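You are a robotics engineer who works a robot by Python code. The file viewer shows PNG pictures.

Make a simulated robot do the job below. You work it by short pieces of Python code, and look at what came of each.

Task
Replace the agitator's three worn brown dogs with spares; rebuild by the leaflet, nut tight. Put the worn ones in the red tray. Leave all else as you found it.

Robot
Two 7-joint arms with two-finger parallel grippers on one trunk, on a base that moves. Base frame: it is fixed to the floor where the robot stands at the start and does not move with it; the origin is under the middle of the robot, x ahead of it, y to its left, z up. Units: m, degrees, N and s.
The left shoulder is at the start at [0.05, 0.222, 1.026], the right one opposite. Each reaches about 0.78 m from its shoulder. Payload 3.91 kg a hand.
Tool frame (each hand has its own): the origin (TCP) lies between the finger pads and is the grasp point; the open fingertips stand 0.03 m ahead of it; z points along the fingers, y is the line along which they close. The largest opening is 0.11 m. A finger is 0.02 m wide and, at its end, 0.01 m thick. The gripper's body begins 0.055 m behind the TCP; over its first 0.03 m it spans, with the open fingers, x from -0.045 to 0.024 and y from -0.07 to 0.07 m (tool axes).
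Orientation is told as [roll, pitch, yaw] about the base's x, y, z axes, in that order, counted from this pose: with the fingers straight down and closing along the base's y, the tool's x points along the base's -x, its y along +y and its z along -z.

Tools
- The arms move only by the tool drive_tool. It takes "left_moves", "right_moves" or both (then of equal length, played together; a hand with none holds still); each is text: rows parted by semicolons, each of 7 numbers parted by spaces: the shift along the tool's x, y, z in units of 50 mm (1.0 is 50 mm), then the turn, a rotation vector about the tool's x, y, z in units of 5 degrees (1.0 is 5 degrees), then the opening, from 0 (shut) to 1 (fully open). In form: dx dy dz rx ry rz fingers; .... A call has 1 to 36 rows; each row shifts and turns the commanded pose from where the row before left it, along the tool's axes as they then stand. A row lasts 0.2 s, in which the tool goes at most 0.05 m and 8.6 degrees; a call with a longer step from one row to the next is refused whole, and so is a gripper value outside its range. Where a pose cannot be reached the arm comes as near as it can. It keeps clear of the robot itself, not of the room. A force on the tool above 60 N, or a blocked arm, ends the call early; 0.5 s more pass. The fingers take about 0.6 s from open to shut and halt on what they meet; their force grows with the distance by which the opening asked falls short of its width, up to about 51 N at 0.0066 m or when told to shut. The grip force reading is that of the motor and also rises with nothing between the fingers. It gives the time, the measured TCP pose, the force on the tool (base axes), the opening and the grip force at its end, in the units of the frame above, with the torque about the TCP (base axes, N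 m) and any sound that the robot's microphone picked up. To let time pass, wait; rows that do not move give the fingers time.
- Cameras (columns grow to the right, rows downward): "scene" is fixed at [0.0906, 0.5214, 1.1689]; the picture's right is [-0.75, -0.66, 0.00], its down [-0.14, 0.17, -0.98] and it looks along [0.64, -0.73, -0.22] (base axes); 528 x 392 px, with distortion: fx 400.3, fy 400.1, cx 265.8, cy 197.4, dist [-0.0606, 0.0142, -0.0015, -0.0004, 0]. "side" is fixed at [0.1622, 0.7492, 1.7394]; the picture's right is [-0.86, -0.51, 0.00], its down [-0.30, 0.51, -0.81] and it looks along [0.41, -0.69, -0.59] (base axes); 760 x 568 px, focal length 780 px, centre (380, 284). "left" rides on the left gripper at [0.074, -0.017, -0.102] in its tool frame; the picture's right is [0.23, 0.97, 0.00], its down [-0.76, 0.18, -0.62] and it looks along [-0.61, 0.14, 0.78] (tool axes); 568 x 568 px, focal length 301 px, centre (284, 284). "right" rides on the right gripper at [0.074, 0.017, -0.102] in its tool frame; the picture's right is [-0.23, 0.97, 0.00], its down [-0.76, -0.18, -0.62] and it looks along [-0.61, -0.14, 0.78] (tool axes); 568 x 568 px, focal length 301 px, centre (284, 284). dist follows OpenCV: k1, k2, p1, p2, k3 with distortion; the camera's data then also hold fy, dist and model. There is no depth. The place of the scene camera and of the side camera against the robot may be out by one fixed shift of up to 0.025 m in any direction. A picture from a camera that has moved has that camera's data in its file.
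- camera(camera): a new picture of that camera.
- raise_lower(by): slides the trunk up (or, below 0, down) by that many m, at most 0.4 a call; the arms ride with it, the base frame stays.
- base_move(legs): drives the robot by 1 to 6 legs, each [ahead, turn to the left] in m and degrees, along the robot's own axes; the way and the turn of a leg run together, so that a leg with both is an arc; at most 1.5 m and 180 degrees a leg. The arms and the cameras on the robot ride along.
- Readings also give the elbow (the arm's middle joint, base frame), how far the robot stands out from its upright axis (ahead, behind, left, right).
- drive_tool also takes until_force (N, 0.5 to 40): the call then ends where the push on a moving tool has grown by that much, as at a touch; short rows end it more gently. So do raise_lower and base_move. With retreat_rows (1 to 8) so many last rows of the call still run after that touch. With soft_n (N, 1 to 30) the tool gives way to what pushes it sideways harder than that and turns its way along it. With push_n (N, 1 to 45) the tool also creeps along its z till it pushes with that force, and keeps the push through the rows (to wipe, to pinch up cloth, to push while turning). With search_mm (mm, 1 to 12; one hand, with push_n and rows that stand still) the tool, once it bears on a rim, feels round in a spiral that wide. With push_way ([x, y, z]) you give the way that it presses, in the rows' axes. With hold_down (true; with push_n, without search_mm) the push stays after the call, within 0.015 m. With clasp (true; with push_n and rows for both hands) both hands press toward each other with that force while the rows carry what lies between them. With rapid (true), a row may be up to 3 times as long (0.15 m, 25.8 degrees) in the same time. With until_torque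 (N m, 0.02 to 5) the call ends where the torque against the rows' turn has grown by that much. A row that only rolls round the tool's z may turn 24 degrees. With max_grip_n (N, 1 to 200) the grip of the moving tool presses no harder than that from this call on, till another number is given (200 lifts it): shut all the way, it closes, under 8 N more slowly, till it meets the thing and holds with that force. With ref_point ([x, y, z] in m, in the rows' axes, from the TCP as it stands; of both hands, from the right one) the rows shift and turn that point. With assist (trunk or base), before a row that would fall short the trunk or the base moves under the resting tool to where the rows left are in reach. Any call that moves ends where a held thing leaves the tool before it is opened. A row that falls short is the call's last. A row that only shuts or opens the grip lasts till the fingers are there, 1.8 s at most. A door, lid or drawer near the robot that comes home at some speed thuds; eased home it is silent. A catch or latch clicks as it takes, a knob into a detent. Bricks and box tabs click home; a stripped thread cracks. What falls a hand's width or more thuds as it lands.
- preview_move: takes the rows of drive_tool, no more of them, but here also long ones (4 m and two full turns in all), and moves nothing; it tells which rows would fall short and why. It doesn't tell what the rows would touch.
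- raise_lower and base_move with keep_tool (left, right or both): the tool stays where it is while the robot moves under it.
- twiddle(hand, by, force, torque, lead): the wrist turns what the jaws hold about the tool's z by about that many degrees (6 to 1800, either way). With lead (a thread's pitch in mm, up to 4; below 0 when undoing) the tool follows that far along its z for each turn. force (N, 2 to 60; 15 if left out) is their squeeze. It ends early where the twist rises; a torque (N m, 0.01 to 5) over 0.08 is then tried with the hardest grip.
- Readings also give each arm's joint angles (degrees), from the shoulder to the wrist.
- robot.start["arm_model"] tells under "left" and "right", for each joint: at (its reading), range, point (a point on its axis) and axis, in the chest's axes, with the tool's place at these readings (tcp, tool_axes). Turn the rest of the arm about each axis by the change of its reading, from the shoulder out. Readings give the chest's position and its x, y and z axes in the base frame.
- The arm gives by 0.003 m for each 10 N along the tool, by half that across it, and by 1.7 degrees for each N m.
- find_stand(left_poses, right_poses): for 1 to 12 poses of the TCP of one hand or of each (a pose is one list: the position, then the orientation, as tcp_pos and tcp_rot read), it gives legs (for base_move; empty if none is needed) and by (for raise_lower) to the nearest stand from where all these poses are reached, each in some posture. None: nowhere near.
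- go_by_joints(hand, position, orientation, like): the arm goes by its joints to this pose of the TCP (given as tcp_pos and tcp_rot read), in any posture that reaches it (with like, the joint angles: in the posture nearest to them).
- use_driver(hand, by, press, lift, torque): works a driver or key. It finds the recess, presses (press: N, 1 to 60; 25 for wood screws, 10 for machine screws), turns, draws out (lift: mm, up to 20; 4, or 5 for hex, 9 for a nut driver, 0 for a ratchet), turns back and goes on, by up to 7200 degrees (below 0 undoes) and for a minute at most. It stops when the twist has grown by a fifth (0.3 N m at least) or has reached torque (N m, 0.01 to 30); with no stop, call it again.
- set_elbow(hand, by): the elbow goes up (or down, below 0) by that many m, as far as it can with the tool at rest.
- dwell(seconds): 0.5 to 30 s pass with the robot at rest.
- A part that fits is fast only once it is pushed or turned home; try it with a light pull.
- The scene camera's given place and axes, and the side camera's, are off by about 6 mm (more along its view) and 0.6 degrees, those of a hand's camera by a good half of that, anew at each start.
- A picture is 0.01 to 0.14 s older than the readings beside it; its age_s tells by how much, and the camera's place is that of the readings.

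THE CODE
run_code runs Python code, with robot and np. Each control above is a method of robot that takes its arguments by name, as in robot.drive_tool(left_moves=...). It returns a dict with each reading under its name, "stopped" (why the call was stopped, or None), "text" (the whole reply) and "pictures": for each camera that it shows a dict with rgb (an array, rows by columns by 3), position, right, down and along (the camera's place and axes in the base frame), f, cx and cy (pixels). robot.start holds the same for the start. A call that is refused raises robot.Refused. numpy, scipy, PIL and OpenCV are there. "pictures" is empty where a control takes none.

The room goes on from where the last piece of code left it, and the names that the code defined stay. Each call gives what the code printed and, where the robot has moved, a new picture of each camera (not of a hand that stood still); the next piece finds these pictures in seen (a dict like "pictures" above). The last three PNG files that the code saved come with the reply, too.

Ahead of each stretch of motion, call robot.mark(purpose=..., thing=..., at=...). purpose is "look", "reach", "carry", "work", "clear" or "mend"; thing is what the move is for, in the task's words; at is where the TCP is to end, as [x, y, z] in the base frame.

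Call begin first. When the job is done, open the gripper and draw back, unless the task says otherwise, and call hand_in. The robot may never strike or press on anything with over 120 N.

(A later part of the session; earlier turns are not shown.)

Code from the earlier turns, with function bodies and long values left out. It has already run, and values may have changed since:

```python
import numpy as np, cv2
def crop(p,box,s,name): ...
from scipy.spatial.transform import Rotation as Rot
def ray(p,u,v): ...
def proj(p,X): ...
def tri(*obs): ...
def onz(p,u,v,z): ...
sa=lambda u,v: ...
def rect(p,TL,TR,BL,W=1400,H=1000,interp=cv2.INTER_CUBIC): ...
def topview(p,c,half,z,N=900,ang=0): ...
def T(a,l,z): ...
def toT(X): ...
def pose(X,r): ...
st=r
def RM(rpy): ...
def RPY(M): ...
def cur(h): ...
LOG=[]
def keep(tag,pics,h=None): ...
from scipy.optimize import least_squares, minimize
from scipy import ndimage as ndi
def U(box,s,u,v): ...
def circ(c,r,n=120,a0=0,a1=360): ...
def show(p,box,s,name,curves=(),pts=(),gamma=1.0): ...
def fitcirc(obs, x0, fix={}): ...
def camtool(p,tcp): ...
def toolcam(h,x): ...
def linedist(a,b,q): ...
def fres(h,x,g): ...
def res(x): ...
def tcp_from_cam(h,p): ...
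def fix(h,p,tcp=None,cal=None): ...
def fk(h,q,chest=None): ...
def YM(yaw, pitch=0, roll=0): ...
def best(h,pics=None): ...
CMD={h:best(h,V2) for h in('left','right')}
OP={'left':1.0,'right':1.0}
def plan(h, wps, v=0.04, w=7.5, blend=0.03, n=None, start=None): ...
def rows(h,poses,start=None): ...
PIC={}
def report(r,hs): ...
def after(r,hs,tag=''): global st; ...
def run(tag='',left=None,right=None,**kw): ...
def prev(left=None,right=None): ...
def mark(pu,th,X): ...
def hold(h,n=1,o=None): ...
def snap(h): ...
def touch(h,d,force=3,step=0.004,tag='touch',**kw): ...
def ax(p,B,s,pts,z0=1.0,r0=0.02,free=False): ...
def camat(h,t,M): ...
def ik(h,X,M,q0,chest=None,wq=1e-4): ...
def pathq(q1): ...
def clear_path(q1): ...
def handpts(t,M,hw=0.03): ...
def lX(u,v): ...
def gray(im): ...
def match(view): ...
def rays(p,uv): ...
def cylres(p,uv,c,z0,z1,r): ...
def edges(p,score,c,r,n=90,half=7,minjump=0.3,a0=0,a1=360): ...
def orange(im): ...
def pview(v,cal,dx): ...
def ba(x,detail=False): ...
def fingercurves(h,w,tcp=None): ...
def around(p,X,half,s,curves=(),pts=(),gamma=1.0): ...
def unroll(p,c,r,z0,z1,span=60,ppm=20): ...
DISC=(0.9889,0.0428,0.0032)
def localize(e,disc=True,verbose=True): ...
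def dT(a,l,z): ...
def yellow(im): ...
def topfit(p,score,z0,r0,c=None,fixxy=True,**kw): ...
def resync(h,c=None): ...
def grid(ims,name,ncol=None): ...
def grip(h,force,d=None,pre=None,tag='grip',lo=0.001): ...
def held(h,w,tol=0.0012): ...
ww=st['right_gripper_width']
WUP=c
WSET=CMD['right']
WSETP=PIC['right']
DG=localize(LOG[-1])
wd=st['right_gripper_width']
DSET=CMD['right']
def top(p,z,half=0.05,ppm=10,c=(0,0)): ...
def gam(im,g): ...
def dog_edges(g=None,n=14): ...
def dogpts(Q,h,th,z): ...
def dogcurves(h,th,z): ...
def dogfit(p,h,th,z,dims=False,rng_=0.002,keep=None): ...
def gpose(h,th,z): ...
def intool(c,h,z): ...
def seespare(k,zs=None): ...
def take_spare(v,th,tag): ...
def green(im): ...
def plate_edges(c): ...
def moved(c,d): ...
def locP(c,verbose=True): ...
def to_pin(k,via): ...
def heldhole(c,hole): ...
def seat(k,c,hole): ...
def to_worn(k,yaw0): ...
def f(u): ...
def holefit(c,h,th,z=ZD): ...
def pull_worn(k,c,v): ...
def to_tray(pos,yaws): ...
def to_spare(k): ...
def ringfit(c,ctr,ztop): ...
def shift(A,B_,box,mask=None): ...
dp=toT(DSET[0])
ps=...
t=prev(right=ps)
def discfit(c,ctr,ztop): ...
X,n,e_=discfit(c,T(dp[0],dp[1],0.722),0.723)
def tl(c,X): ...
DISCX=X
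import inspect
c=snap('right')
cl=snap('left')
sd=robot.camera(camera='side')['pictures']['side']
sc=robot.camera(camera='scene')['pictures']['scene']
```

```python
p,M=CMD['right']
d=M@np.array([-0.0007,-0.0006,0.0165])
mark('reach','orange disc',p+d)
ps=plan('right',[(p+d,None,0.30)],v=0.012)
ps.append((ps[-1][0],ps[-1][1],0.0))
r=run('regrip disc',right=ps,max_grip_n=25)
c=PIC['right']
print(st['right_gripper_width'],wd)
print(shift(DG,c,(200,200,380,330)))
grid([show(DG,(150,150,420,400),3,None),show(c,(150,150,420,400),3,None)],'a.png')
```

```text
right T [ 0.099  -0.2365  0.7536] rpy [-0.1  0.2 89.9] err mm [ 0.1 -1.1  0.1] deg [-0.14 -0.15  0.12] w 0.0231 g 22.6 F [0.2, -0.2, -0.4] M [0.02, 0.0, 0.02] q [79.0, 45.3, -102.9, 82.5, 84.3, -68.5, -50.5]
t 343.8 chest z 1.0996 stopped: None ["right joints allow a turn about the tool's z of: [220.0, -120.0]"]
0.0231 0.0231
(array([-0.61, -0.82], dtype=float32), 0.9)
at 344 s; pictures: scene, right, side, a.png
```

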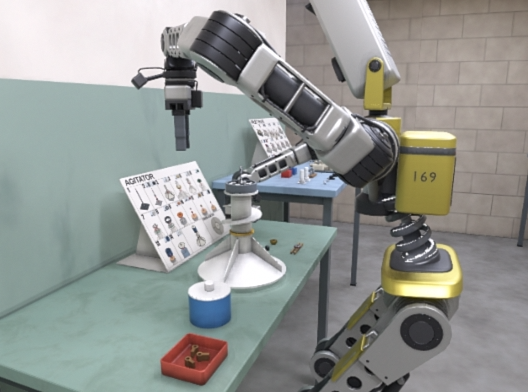

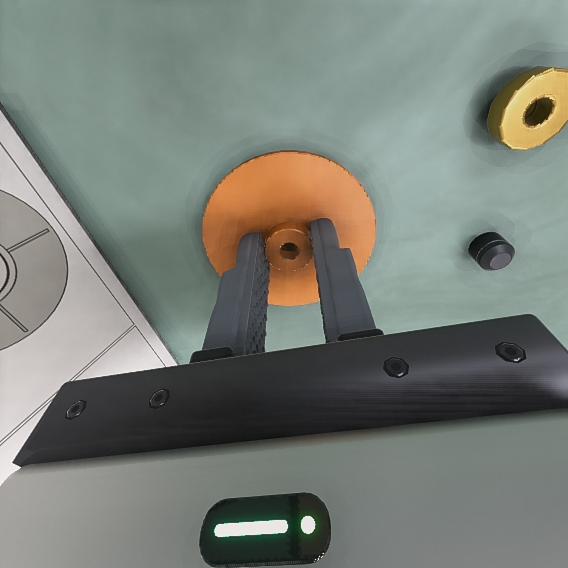

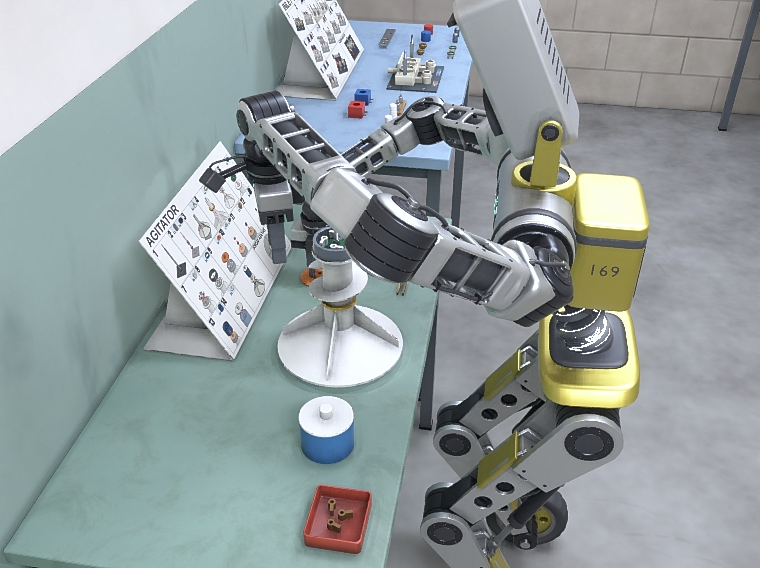

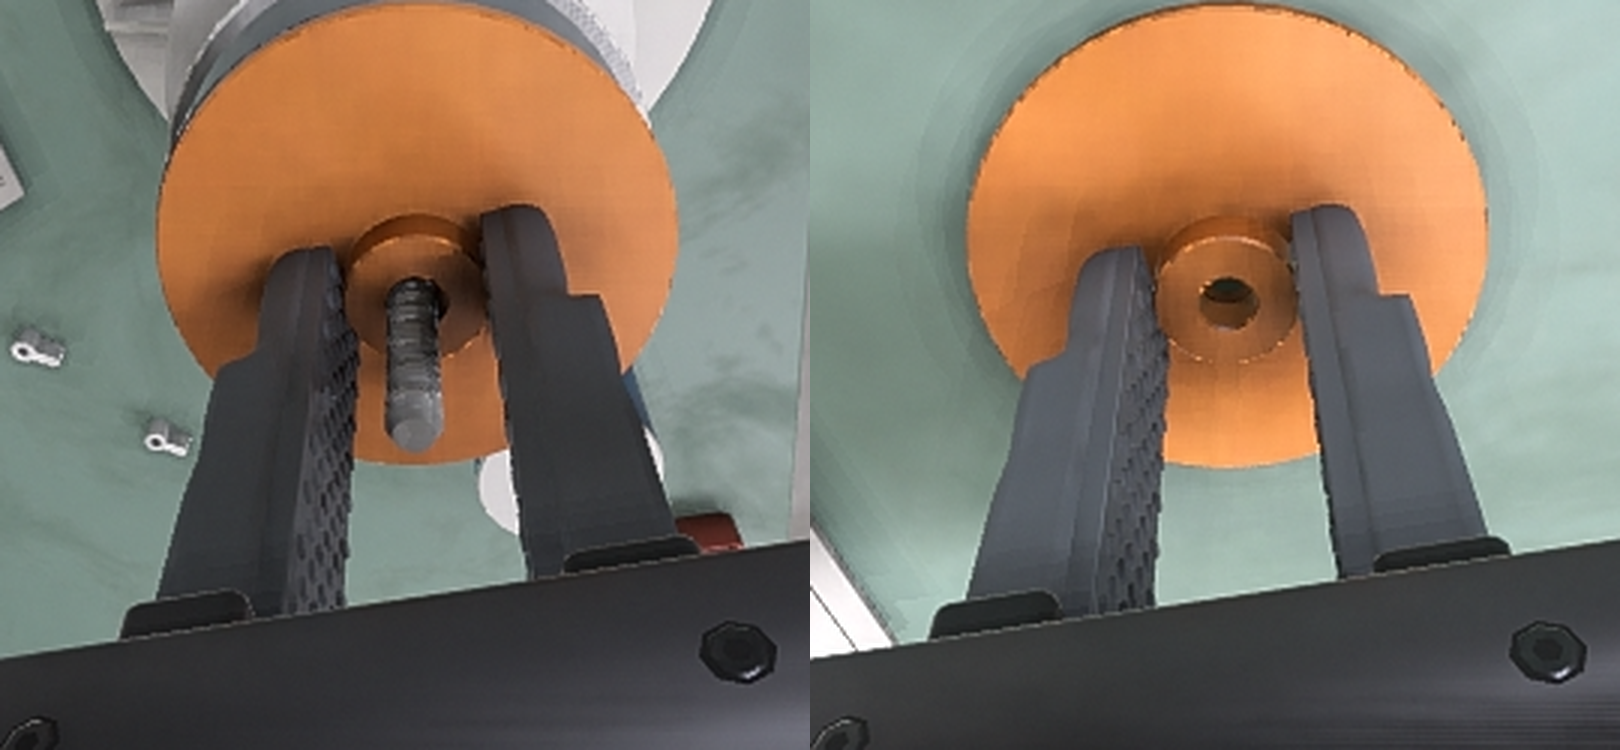

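```python
c=PIC['right']
x,n,res=discfit(c,T(0.0981,-0.2367,0.7232),0.7232); print(toT(x),n,res,'in tool',tl(c,x)*1e3)
DIN=tl(c,x)
p,M=CMD['right']
goal=T(0,0,1.0695)
ps=plan('right',[(p+np.array([0,0,0.10]),None,0),(T(0.05,-0.17,1.02),YM(90),0),(T(0.01,-0.09,1.092),None,0),(T(0,0,1.088),None,0),(goal,None,0)],v=0.04,blend=0.04)
print(len(ps)); t=prev(right=ps)
```

```text
[ 0.099  -0.2364  0.7232] 71 0.52 in tool [-0.1662  0.0816 30.3539]
15
every row is in reach
at 344 s; pictures: scene, side
```

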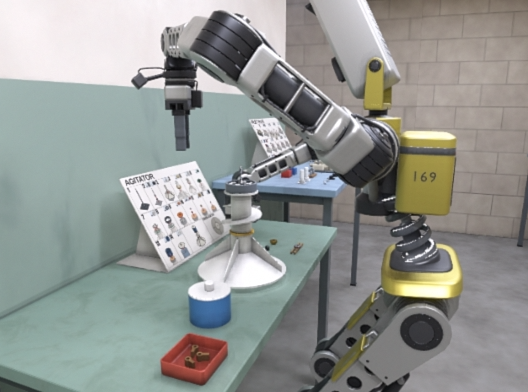

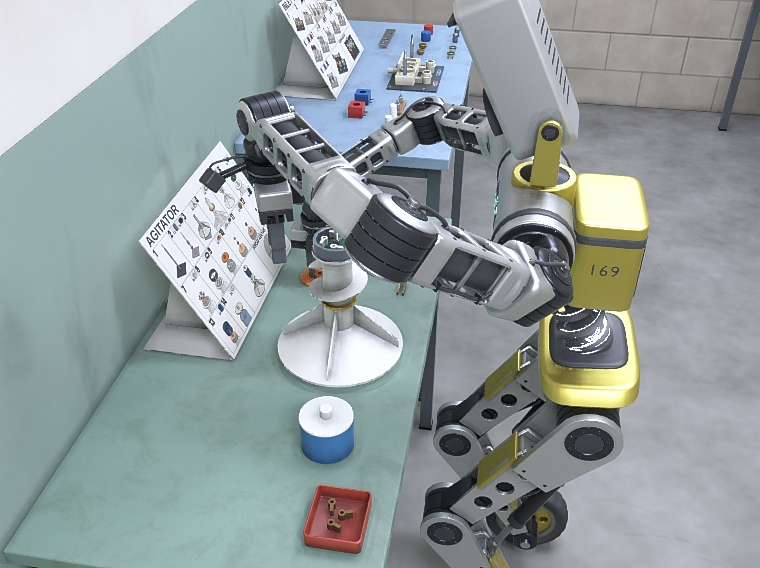

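```python
mark('carry','orange disc',T(0,0,1.0195))
r=run('disc over shaft',right=ps); held('right',wd)
c=localize(LOG[-1],disc=False); cl=snap('left')
x,n,res=discfit(c,c['tcp'][0]+c['tcp'][1]@DIN,(c['tcp'][0]+c['tcp'][1]@DIN)[2]); print('disc',toT(x)*1e3,n,res,tl(c,x)*1e3)
im1,_=around(cl,T(0,0,1.03),50,8)
grid([show(c,(150,120,420,390),3,None),im1],'a.png')
```

```text
right T [-0.      0.0002  1.0701] rpy [-0.1  0.2 89.9] err mm [-0.   0.2  0.6] deg [-0.14 -0.18 -0.11] w 0.0231 g 22.5 F [0.0, -1.1, -0.7] M [0.01, 0.01, -0.03] q [113.1, 19.7, -87.4, 95.6, 112.7, -98.0, -11.7]
t 347.3 chest z 1.1001 stopped: None ["right joints allow a turn about the tool's z of: [220.0, -160.0]"]
disc over shaft 26 0 read [  -0.     0.2 1070.1] seen [  -0.     0.3 1069.9] tip [   0.     0.2 1040.9] cmd [   0.     0.  1069.5]
disc [  -0.1    0.4 1039.5] 70 0.37 [-0.1734  0.1302 30.3805]
at 347 s; pictures: scene, right, side, a.png
```

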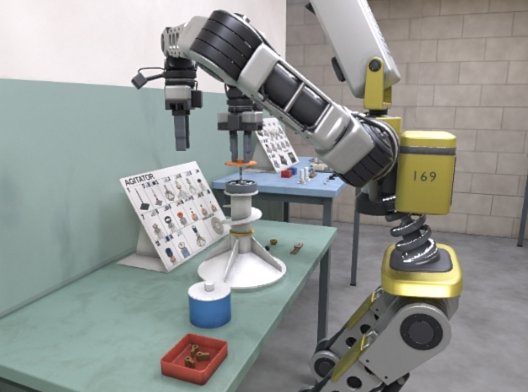

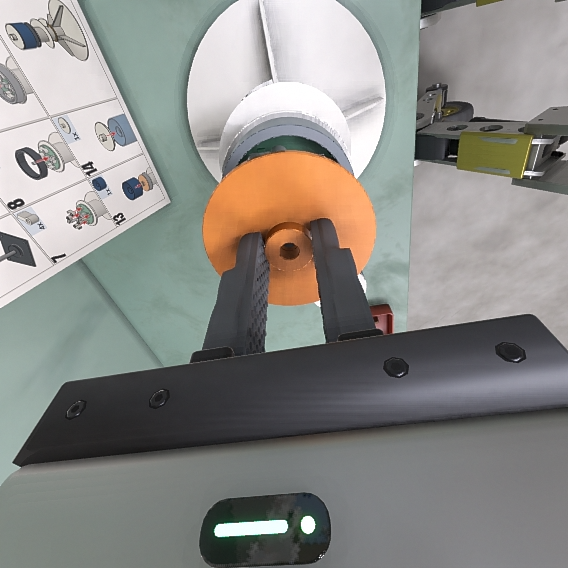

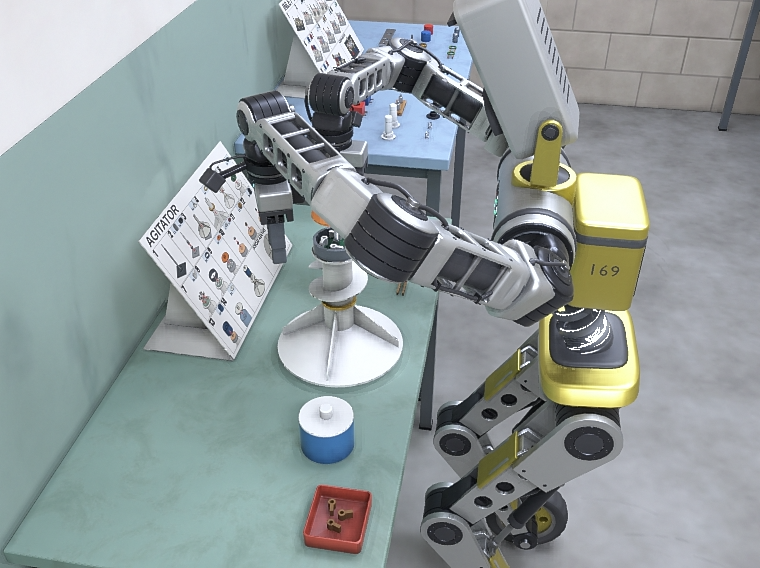

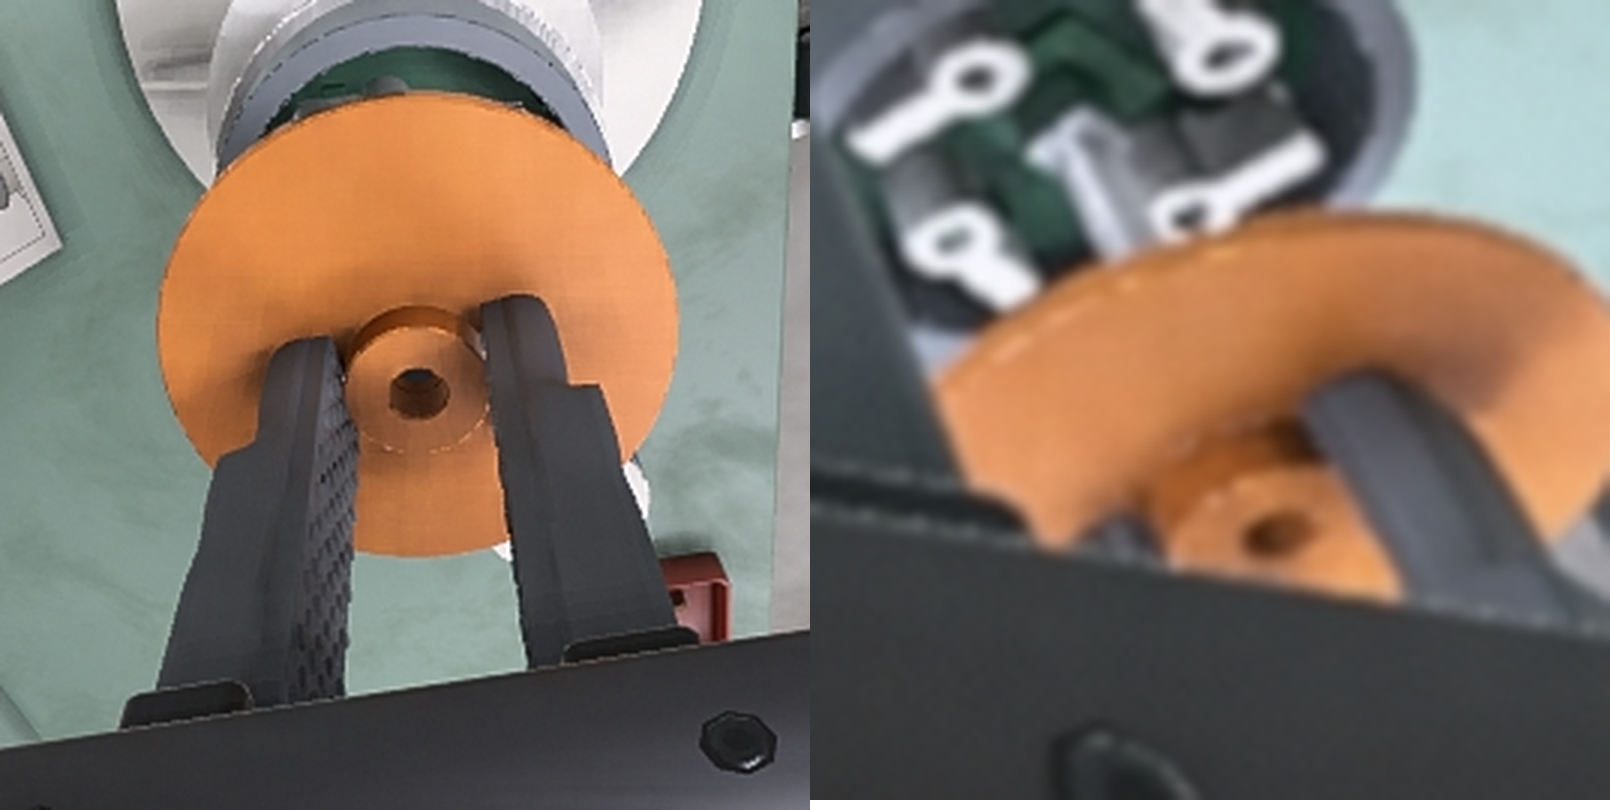

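```python
p,M=CMD['right']
p1=p+dT(0.0001,-0.0003,-0.003) if 'dT' in globals() else None
zs=np.r_[np.arange(1.0665,1.056,-0.003),np.arange(1.053,1.0165,-0.004),1.0165]
ps=[(np.array([p1[0],p1[1],z]),M,0.0) for z in zs]
r=run('disc home',right=ps,until_force=4)
c=localize(LOG[-1],disc=False)
x,n,res=discfit(c,c['tcp'][0]+c['tcp'][1]@DIN,(c['tcp'][0]+c['tcp'][1]@DIN)[2]); print('disc',toT(x)*1e3,n,res,tl(c,x)*1e3)
grid([show(DG,(150,120,420,390),3,None),show(c,(150,120,420,390),3,None)],'a.png')
```

```text
right T [-0.0015 -0.0003  1.0191] rpy [-0.2  0.2 89.9] err mm [-1.6  0.   2.6] deg [-0.1  -0.25 -0.06] w 0.0231 g 22.0 F [-0.1, -0.5, 0.7] M [-0.01, 0.01, 0.0] q [108.0, 20.8, -90.0, 100.3, 107.5, -93.4, -9.8]
t 350.9 chest z 1.1001 stopped: stopped in row 15 (right hand): the force on the tool changed by as much as was asked; the commanded pose now lies on the row's line, as far along as the tool got ["right joints allow a turn about the tool's z of: [220.0, -160.0]", "stopped in row 15 (right hand): the force on the tool changed by as much as was asked; the commanded pose now lies on the row's line, as far along as the tool got"]
disc home 17 0 read [  -1.5   -0.3 1019.1] seen [  -0.5    0.  1019.5] tip [ -0.4  -0.1 990.5] cmd [   0.1   -0.3 1016.5]
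disc [ -0.5   0.1 989.1] 66 0.41 [-0.2002  0.092  30.402 ]
at 351 s; pictures: scene, right, side, a.png
```

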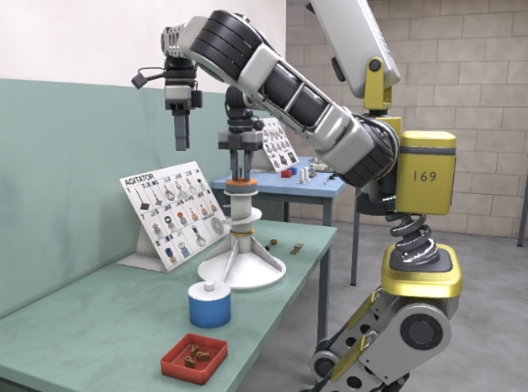

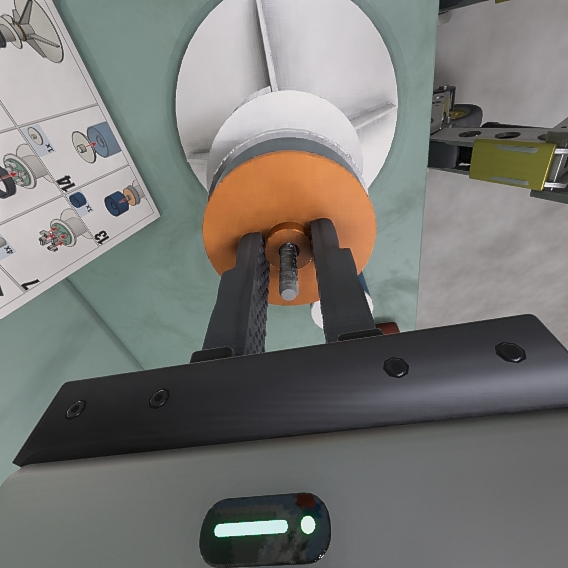

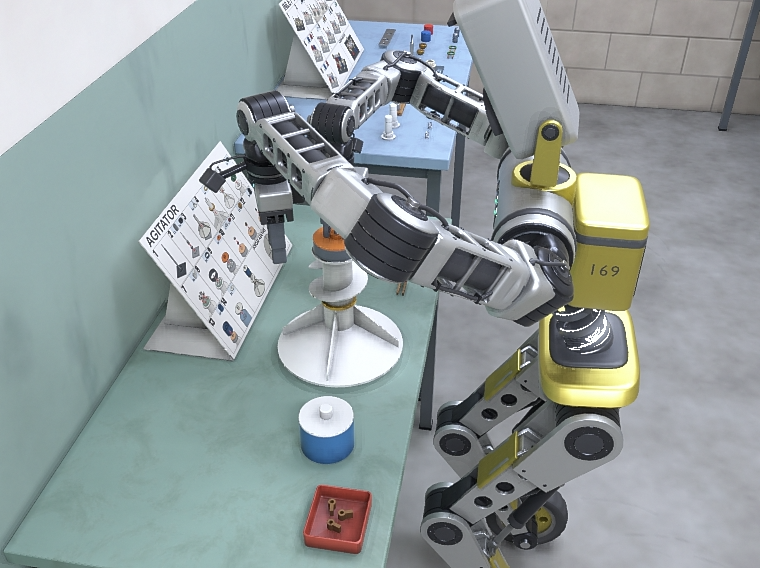

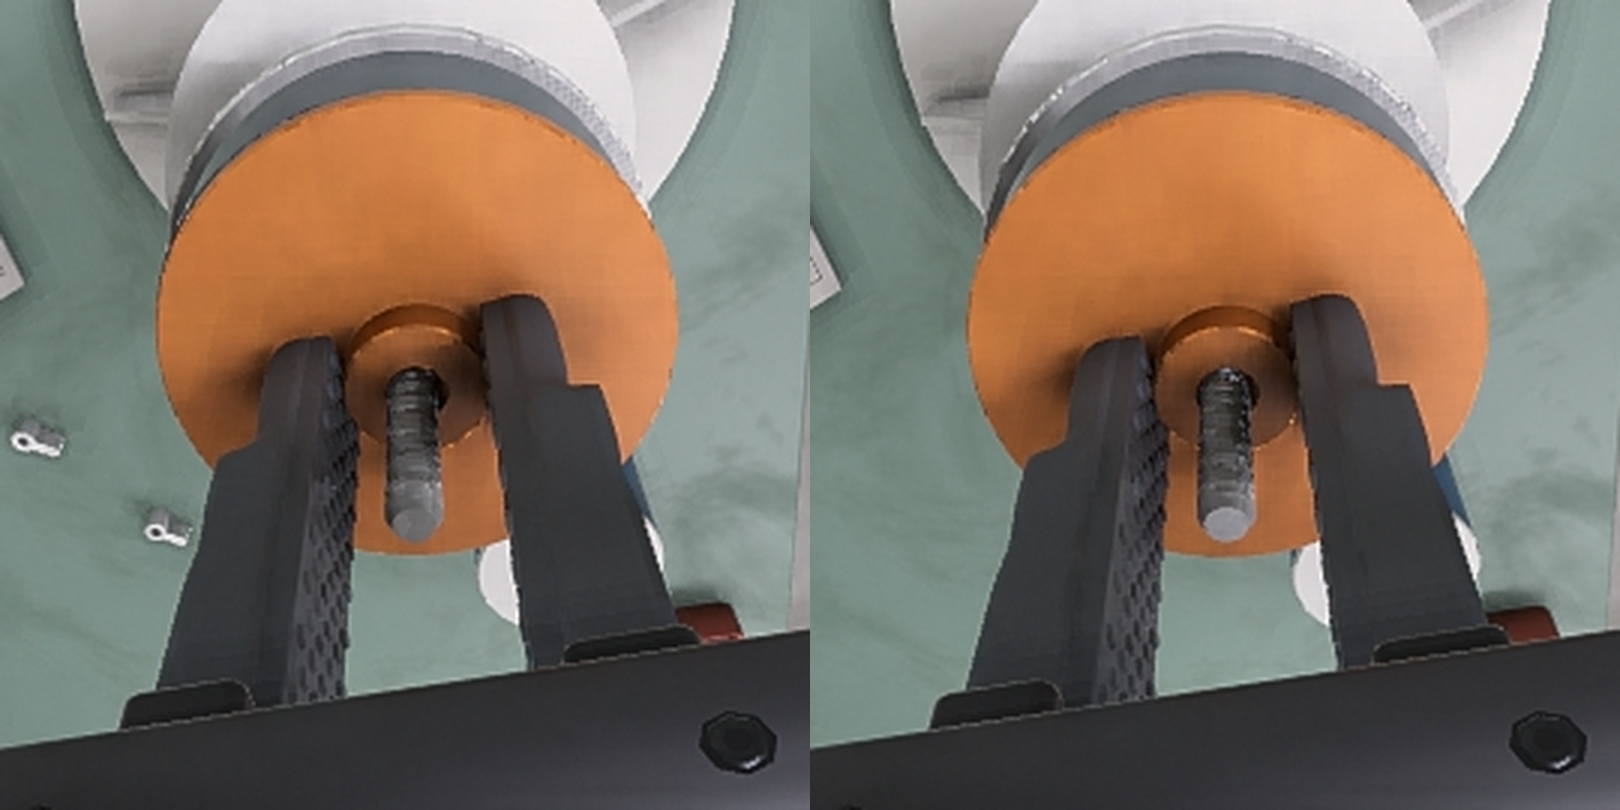

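```python
CMD['right']=(np.array([p1[0],p1[1],1.0193]),M)
print(toT(WSET) if len(np.shape(WSET))==1 else WSET)
mark('clear','orange disc',T(0,0,1.075))
r=run('release disc 2',right=hold('right',2,0.30))
DISC2=PIC['right']
c=localize(LOG[-1],disc=True)
goal=T(-0.0923,-0.2505,0.772)
ps=plan('right',[(T(0,0,1.080),YM(90),None),(T(-0.03,-0.11,1.075),None,None),(T(-0.085,-0.235,0.93),None,None),(T(-0.0923,-0.2505,0.82),None,None),(goal,None,None)],v=0.04,blend=0.03)
print(len(ps)); t=prev(right=ps)
assert 'every row' in t
mark('reach','washers',T(-0.0923,-0.2505,0.7573))
r=run('over washers',right=ps)
c=PIC['right']
grid([show(WSETP,(200,150,380,330),4,None),show(c,(200,150,380,330),4,None)],'a.png')
```

```text
Traceback (most recent call last):
  File "code100", line 2, in <module>
    print(toT(WSET) if len(np.shape(WSET))==1 else WSET)
                           ~~~~~~~~^^^^^^
ValueError: setting an array element with a sequence. The requested array has an inhomogeneous shape after 2 dimensions. The detected shape was (2, 3) + inhomogeneous part.
at 351 s; pictures: none, as the robot has not moved
```

```python
print(toT(WSET[0]))
mark('clear','orange disc',T(0,0,1.075))
r=run('release disc 2',right=hold('right',2,0.30))
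DISC2=PIC['right']
c=localize(LOG[-1],disc=True)
goal=T(-0.0923,-0.2505,0.772)
ps=plan('right',[(T(0,0,1.080),YM(90),None),(T(-0.03,-0.11,1.075),None,None),(T(-0.085,-0.235,0.93),None,None),(T(-0.0923,-0.2505,0.82),None,None),(goal,None,None)],v=0.04,blend=0.03)
print(len(ps)); t=prev(right=ps)
assert 'every row' in t
mark('reach','washers',T(-0.0923,-0.2505,0.7573))
r=run('over washers',right=ps)
c=PIC['right']
grid([show(WSETP,(200,150,380,330),4,None),show(c,(200,150,380,330),4,None)],'a.png')
```

```text
[-0.0917 -0.25    0.7573]
right T [-0.0015 -0.0003  1.0191] rpy [-0.2  0.2 89.9] err mm [-1.6 -0.  -0.2] deg [-0.11 -0.25 -0.06] w 0.0332 g 0.0 F [-0.5, 0.2, 0.7] M [0.03, 0.02, 0.0] q [108.0, 20.8, -90.0, 100.3, 107.5, -93.4, -9.8]
t 351.6 chest z 1.1001 stopped: None ["right joints allow a turn about the tool's z of: [220.0, -160.0]"]
release disc 2 17 66 read [  -1.5   -0.3 1019.1] seen [  -0.1   -0.2 1019.4] tip [ -0.   -0.2 990.5] cmd [   0.1   -0.3 1019.3]
15
every row is in reach
right T [-0.0932 -0.2512  0.7725] rpy [ 0.1  0.2 89.9] err mm [-0.9 -0.7  0.5] deg [-0.26  0.04 -0.07] w 0.0332 g 0.0 F [-0.1, -0.7, 0.4] M [-0.02, -0.01, -0.02] q [79.9, 73.7, -110.5, 129.0, 67.8, -69.2, -29.7]
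t 355.0 chest z 1.0984 stopped: None ["right joints allow a turn about the tool's z of: [200.0, -140.0]"]
at 355 s; pictures: scene, right, side, a.png
```

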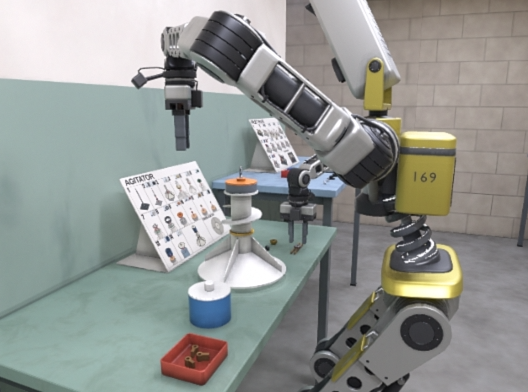

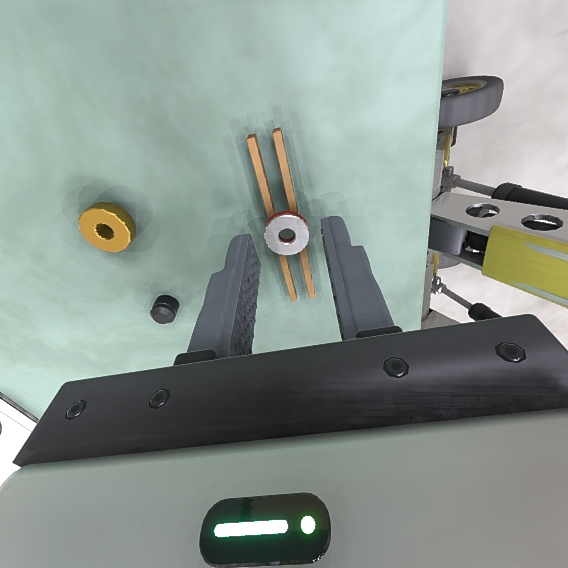

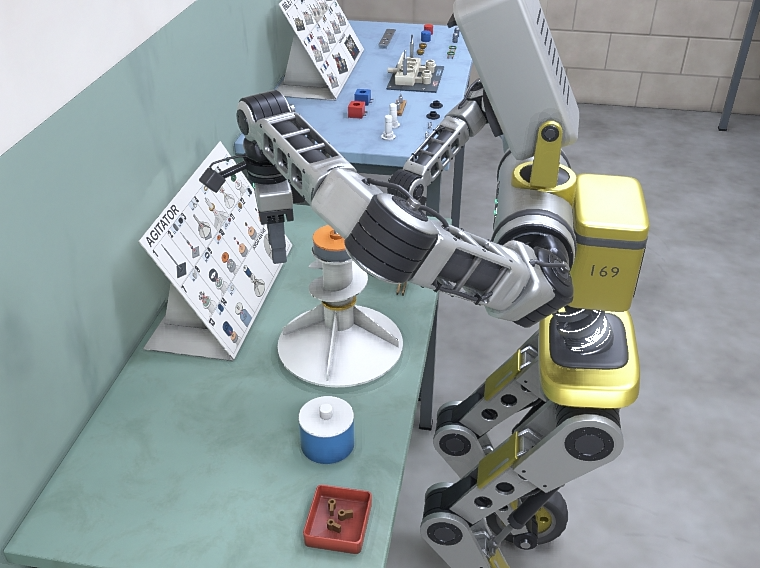

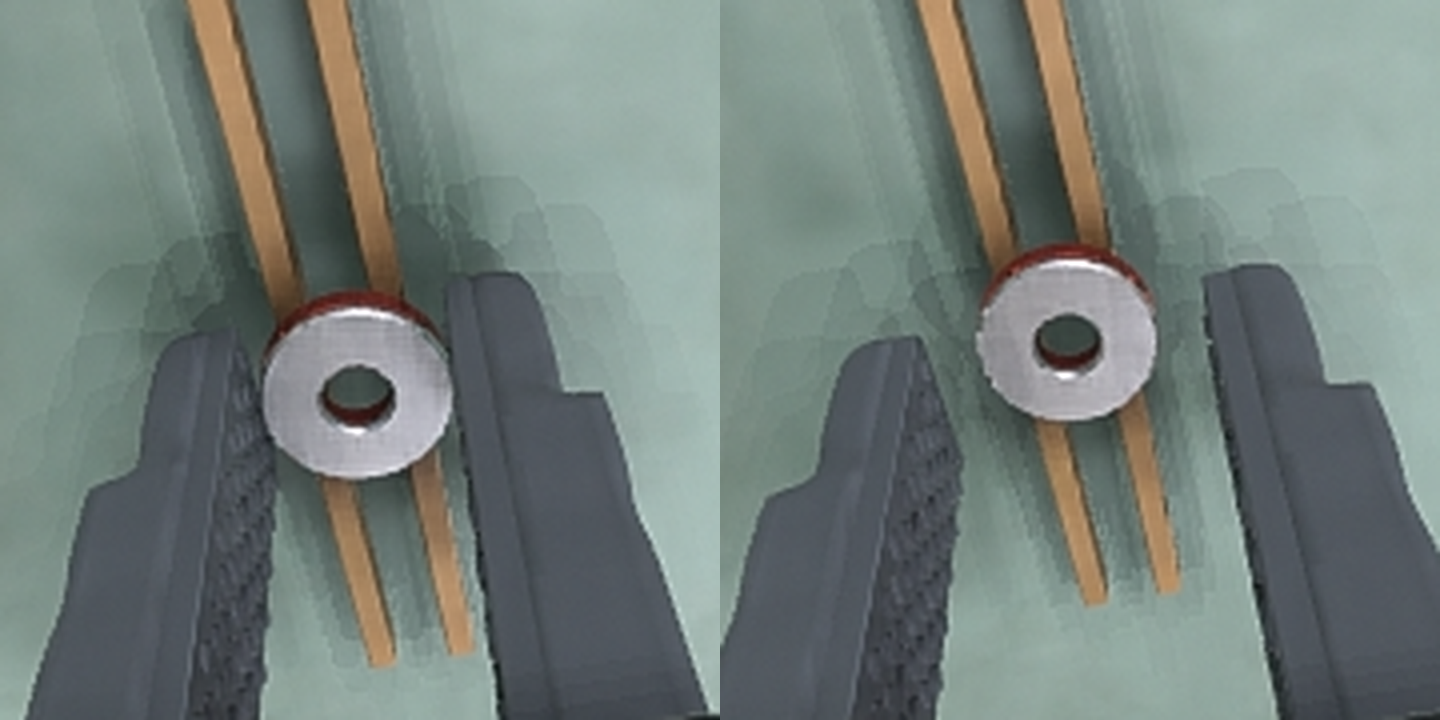

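```python
def notgreen(rgb):
    f=rgb.astype(float); g=(f[...,1]-(f[...,0]+f[...,2])/2)/(f.sum(2)/3+5)
    return ndi.gaussian_filter(-g/0.1,0.4)
def washfit(c,X0,z=None,r=0.012,hh=0.0055,half=5,verbose=True):
    e=edges(c,notgreen(c['rgb']),X0-np.array([0,0,0.001]),r*1.02,half=half,minjump=0.5)
    def f(u):
        zz=u[2] if z is None else z
        return np.r_[cylres(c,e,u[:2],zz-hh,zz,r)/0.00015,(u[2]-X0[2])/0.01]
    s=least_squares(f,X0,x_scale=1e-3,loss='cauchy');X=s.x.copy()
    if z is not None: X[2]=z
    if verbose: print('n',len(e),'res',np.median(abs(s.fun)).round(2),'T',toT(X)*1e3,'tool',tl(c,X)*1e3)
    return X,e
c0=fix('right',LOG[37]['p'],LOG[37]['tcp']); c=PIC['right']
X0=T(-0.092,-0.2504,0.7327)
Xa,ea_=washfit(c0,X0); Xa2,_=washfit(c0,X0,z=0.7327)
Xb,eb_=washfit(c,X0); Xb2,_=washfit(c,X0,z=0.7327)
Xg,_=washfit(fix('right',LOG[35]['p'],LOG[35]['tcp']),T(-0.0911,-0.2519,0.7665-0.025))
grid([show(c0,(240,190,340,290),7,None,[circ(Xa2,0.012),circ(Xa2,0.0046),circ(Xa2-np.array([0,0,0.0055]),0.012)]),show(c,(240,190,340,290),7,None,[circ(Xb2,0.012),circ(Xb2,0.0046),circ(Xb2-np.array([0,0,0.0055]),0.012)])],'a.png')
```

```text
n 72 res 0.66 T [ -92.3 -249.1  731.6] tool [-1.5766 -0.1529 25.613 ]
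n 72 res 1.04 T [ -92.4 -249.7  732.7] tool [-0.9101 -0.1062 24.5024]
n 75 res 0.52 T [ -92.1 -249.8  733. ] tool [-1.5911 -1.1616 39.4644]
n 75 res 0.53 T [ -92.1 -249.7  732.7] tool [-1.7557 -1.1807 39.7608]
n 39 res 0.65 T [ -91.9 -250.1  739.2] tool [-1.9976 -0.2485 26.6695]
at 355 s; pictures: a.png
```

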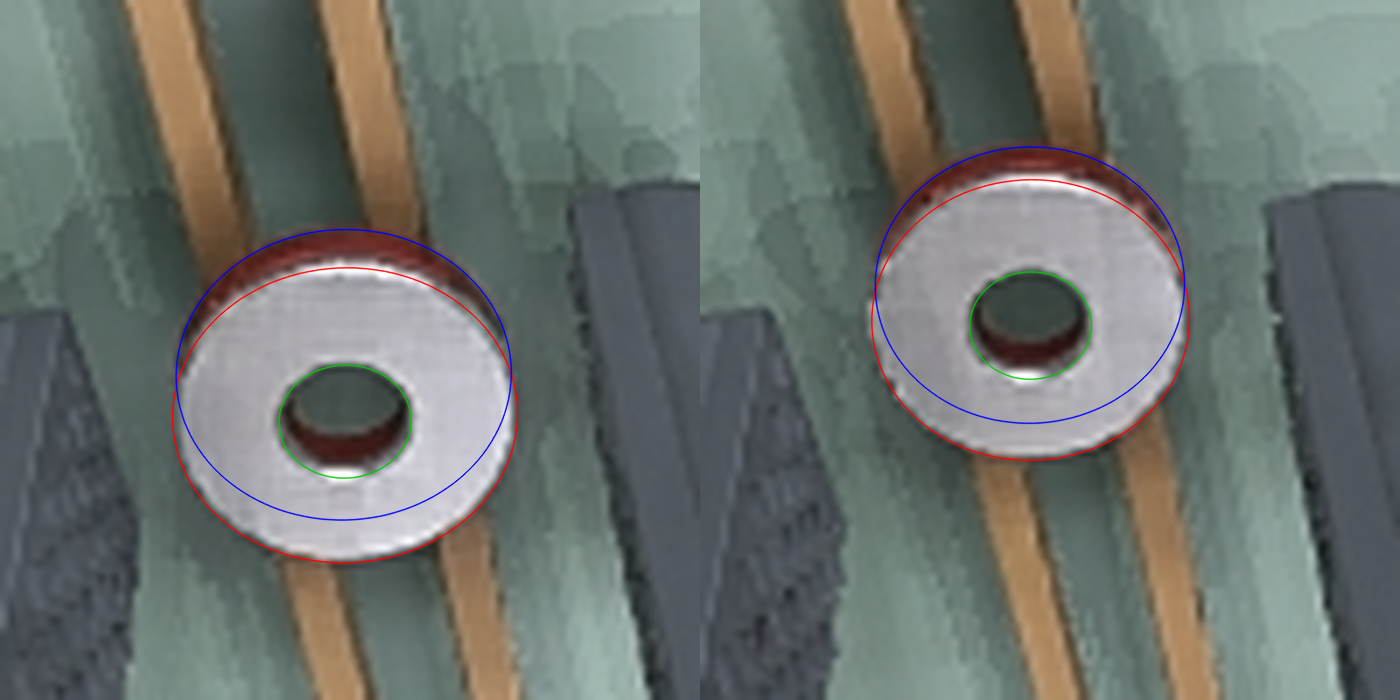

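```python
p,M=CMD['right']
d=M@np.array([-0.0011,-0.0011,0.0147])
ps=plan('right',[(p+d,None,0.30)],v=0.012)
r=run('at washers 2',right=ps)
c=PIC['right']; Xb,_=washfit(c,X0);Xb2,_=washfit(c,X0,z=0.7325)
print(shift(c0,c,(262,215,318,275)))
```

```text
right T [-0.0924 -0.2503  0.7589] rpy [ 0.1  0.2 89.9] err mm [-1.2 -0.9  1.6] deg [-0.22  0.03 -0.07] w 0.0332 g 0.1 F [-0.3, -0.2, 0.1] M [0.03, -0.01, 0.0] q [78.0, 72.2, -111.1, 127.3, 65.9, -67.4, -28.9]
t 356.0 chest z 1.0984 stopped: None ["right joints allow a turn about the tool's z of: [200.0, -140.0]"]
n 74 res 0.64 T [ -92.5 -250.1  733.4] tool [-0.2673  0.1115 25.5072]
n 74 res 0.79 T [ -92.5 -249.6  732.5] tool [-0.8353  0.0531 26.3688]
(array([ 0.01, -2.38], dtype=float32), 0.99)
at 356 s; pictures: scene, right, side
```

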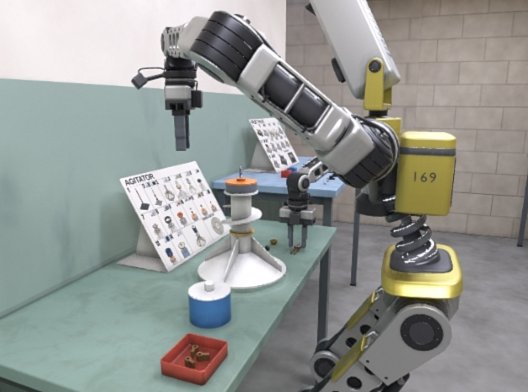

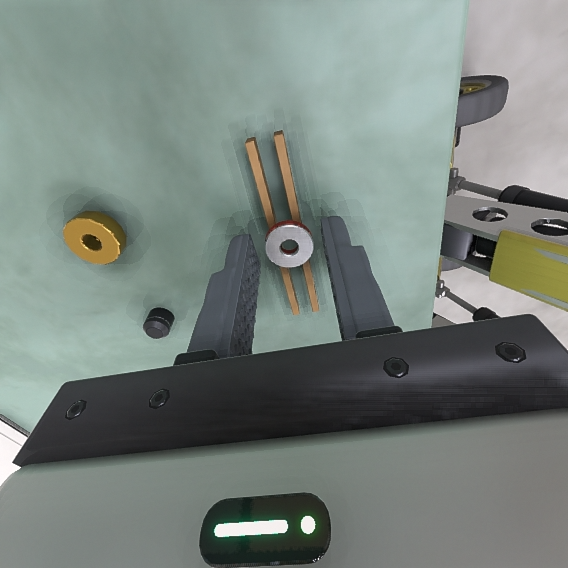

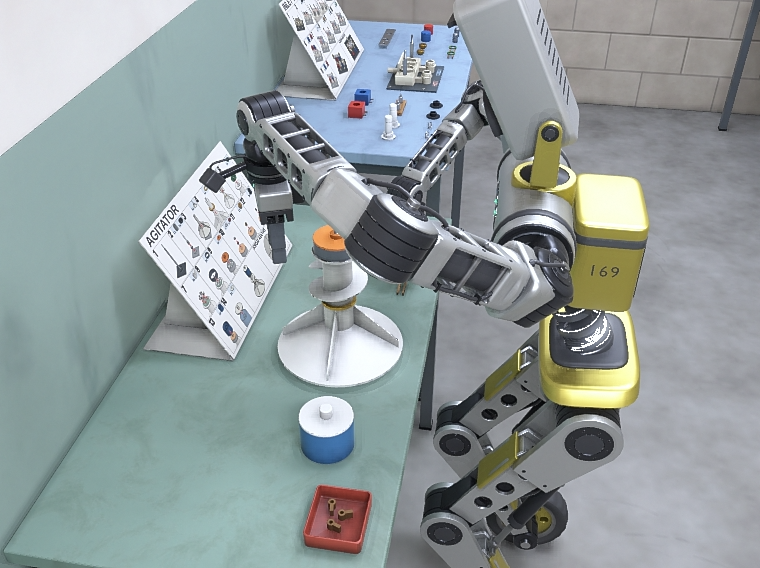

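```python
def relpose(c0,c,items,rs=0.08):
    # items: (world point guess, half box); returns shift of tool (tool axes) from c0 to c
    P=[];Q=[]
    for X,hb in items:
        q=proj(c0,X);b=(int(q[0]-hb),int(q[1]-hb),int(q[0]+hb),int(q[1]+hb));s,cc=shift(c0,c,b);P.append(X);Q.append(q+s);print(b,s,cc)
    P=np.array(P);Q=np.array(Q);t,M=c0['tcp']
    def cam(u):
        R=Rot.from_rotvec(u[3:]).as_matrix();d=dict(c0);d['position']=t+M@u[:3]+R@(c0['position']-t)
        for k in('right','down','along'): d[k]=R@c0[k]
        return d
    s=least_squares(lambda u:np.r_[(proj(cam(u),P)-Q).ravel()/0.1,u[3:]/np.radians(rs)],np.zeros(6),x_scale=1e-3)
    print('tool shift mm',s.x[:3]*1e3,'rot',np.degrees(s.x[3:]),'res',np.abs(s.fun).max().round(1));return s.x
items=[(T(-0.0924,-0.2497,0.732),28),(onz(c0,95,240,0.730),36),(onz(c0,158,325,0.727),22),(onz(c0,265,140,0.726),25),(onz(c0,305,308,0.726),18)]
u=relpose(c0,c,items)
```

```text
(260, 221, 316, 277) [ 0.04 -2.4 ] 0.99
(59, 204, 131, 276) [ 0.78 -1.59] 0.99
(136, 302, 180, 346) [ 1.1  -1.69] 0.99
(239, 114, 289, 164) [-0.56 -2.28] 0.94
(286, 289, 322, 325) [ 0.11 -2.87] 0.82
tool shift mm [-0.5078 -0.1793 -1.4135] rot [ 0.1106  0.1877 -0.2497] res 3.1
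at 356 s; pictures: none, as the robot has not moved
```

```python
r=grip('right',14,d=np.array([0,0,-0.0014]),pre=0.25,tag='regrip washers')
c=PIC['right']; print(ww)
u=relpose(c0,c,items[1:4])
print(shift(WSETP,c,(268,222,312,270)))
grid([show(WSETP,(230,190,350,310),6,None),show(c,(230,190,350,310),6,None)],'a.png')
```

```text
right T [-0.0916 -0.25    0.7566] rpy [ 0.2  0.3 89.9] err mm [-0.4 -0.6  0.7] deg [-0.31  0.05 -0.13] w 0.0236 g 11.4 F [0.0, 0.4, 0.7] M [0.02, -0.03, 0.0] q [77.8, 72.1, -111.1, 127.2, 65.8, -67.2, -28.9]
t 357.1 chest z 1.0984 stopped: None ["right joints allow a turn about the tool's z of: [200.0, -140.0]"]
0.0234
(59, 204, 131, 276) [-0.11 -0.14] 0.99
(136, 302, 180, 346) [ 0.6  -0.27] 0.99
(239, 114, 289, 164) [-0.72 -1.52] 0.99
tool shift mm [-0.5607 -0.1505 -0.067 ] rot [ 0.0333  0.0323 -0.3069] res 3.8
(array([-0.22, -0.59], dtype=float32), 0.99)
at 357 s; pictures: scene, right, side, a.png
```

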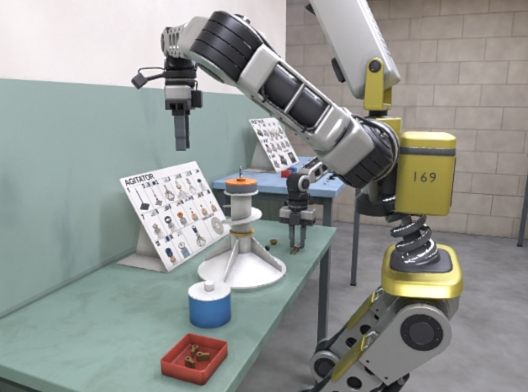

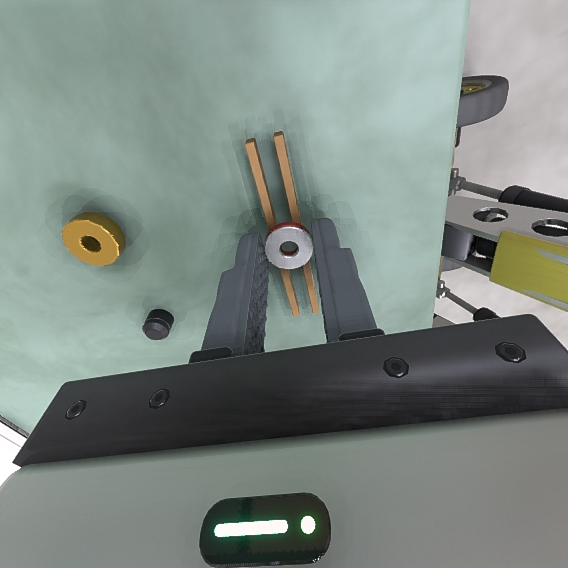

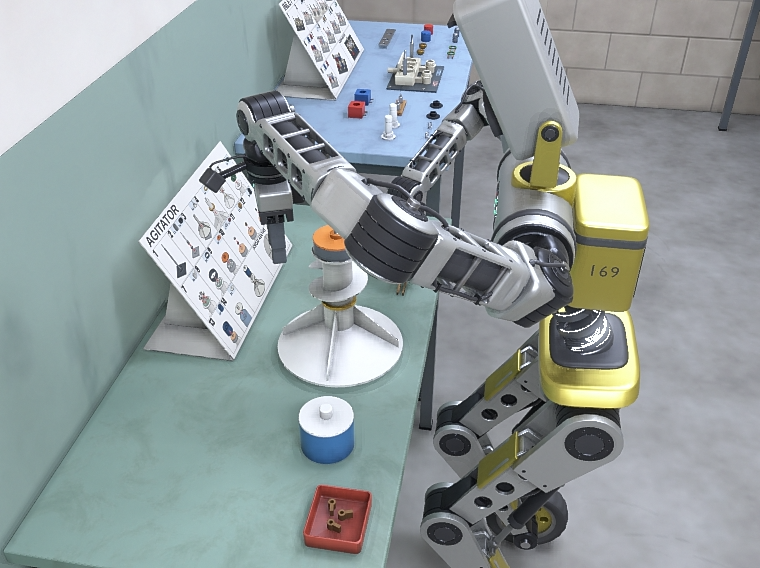

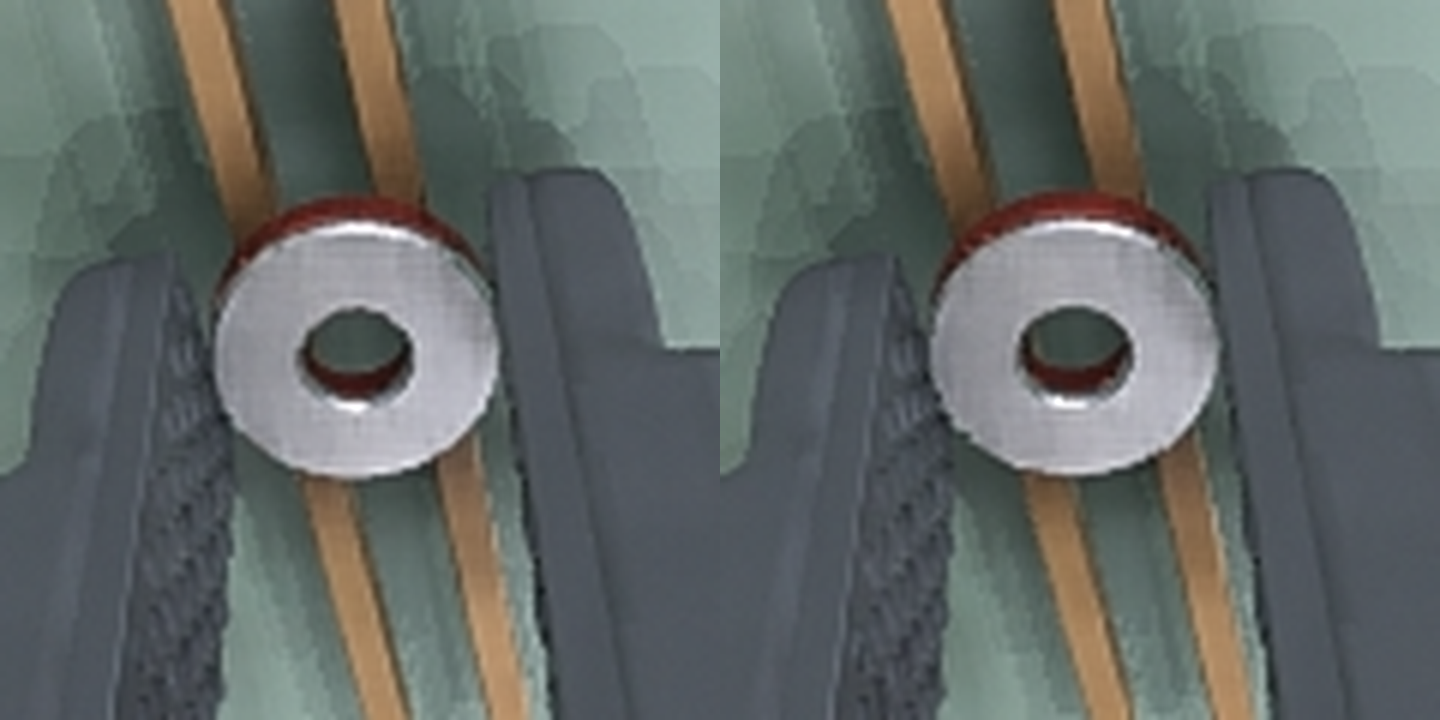

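```python
for i in (33,34): cc=localize(LOG[i],disc=True)
ww2=st['right_gripper_width']
p,M=CMD['right']
goal=T(0,0,1.0655)
ps=plan('right',[(p+np.array([0,0,0.06]),None,0),(T(-0.085,-0.235,0.93),YM(90),0),(T(-0.03,-0.11,1.085),None,0),(T(0,0,1.085),None,0),(goal,None,0)],v=0.04,blend=0.035)
print(len(ps)); t=prev(right=ps); assert 'every row' in t
mark('carry','washers',T(0,0,1.0275))
r=run('washers over shaft',right=ps); held('right',ww2)
c=localize(LOG[-1],disc=True)
print(shift(WSETP,c,(272,228,308,266)))
grid([show(WUP,(230,190,350,310),5,None),show(c,(230,190,350,310),5,None,[circ(T(0,0,1.030),0.003)])],'a.png')
```

```text
grip washers 19 70 read [  -0.5    0.4 1027.9] seen [   0.4   -0.3 1027.3] tip [  0.5  -0.3 998.3] cmd [   0.     0.  1027.4]
washers up 22 73 read [   0.5   -0.7 1045.1] seen [   1.    -0.8 1044.4] tip [   1.    -0.8 1015.4] cmd [   0.     0.  1045.4]
15
every row is in reach
right T [0.0006 0.0008 1.0654] rpy [ 0.1  0.2 89.9] err mm [ 0.6  0.8 -0.1] deg [-0.26 -0.   -0.12] w 0.0236 g 11.8 F [0.6, -0.2, 1.1] M [0.04, 0.0, -0.02] q [112.2, 19.7, -87.1, 95.7, 112.1, -98.2, -11.6]
t 360.5 chest z 1.0989 stopped: None ["right joints allow a turn about the tool's z of: [220.0, -160.0]"]
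washers over shaft 26 63 read [   0.6    0.8 1065.4] seen [   0.9    0.4 1064.8] tip [   0.8    0.3 1035.9] cmd [   0.     0.  1065.5]
(array([-0.41,  0.33], dtype=float32), 0.7)
at 361 s; pictures: scene, right, side, a.png
```

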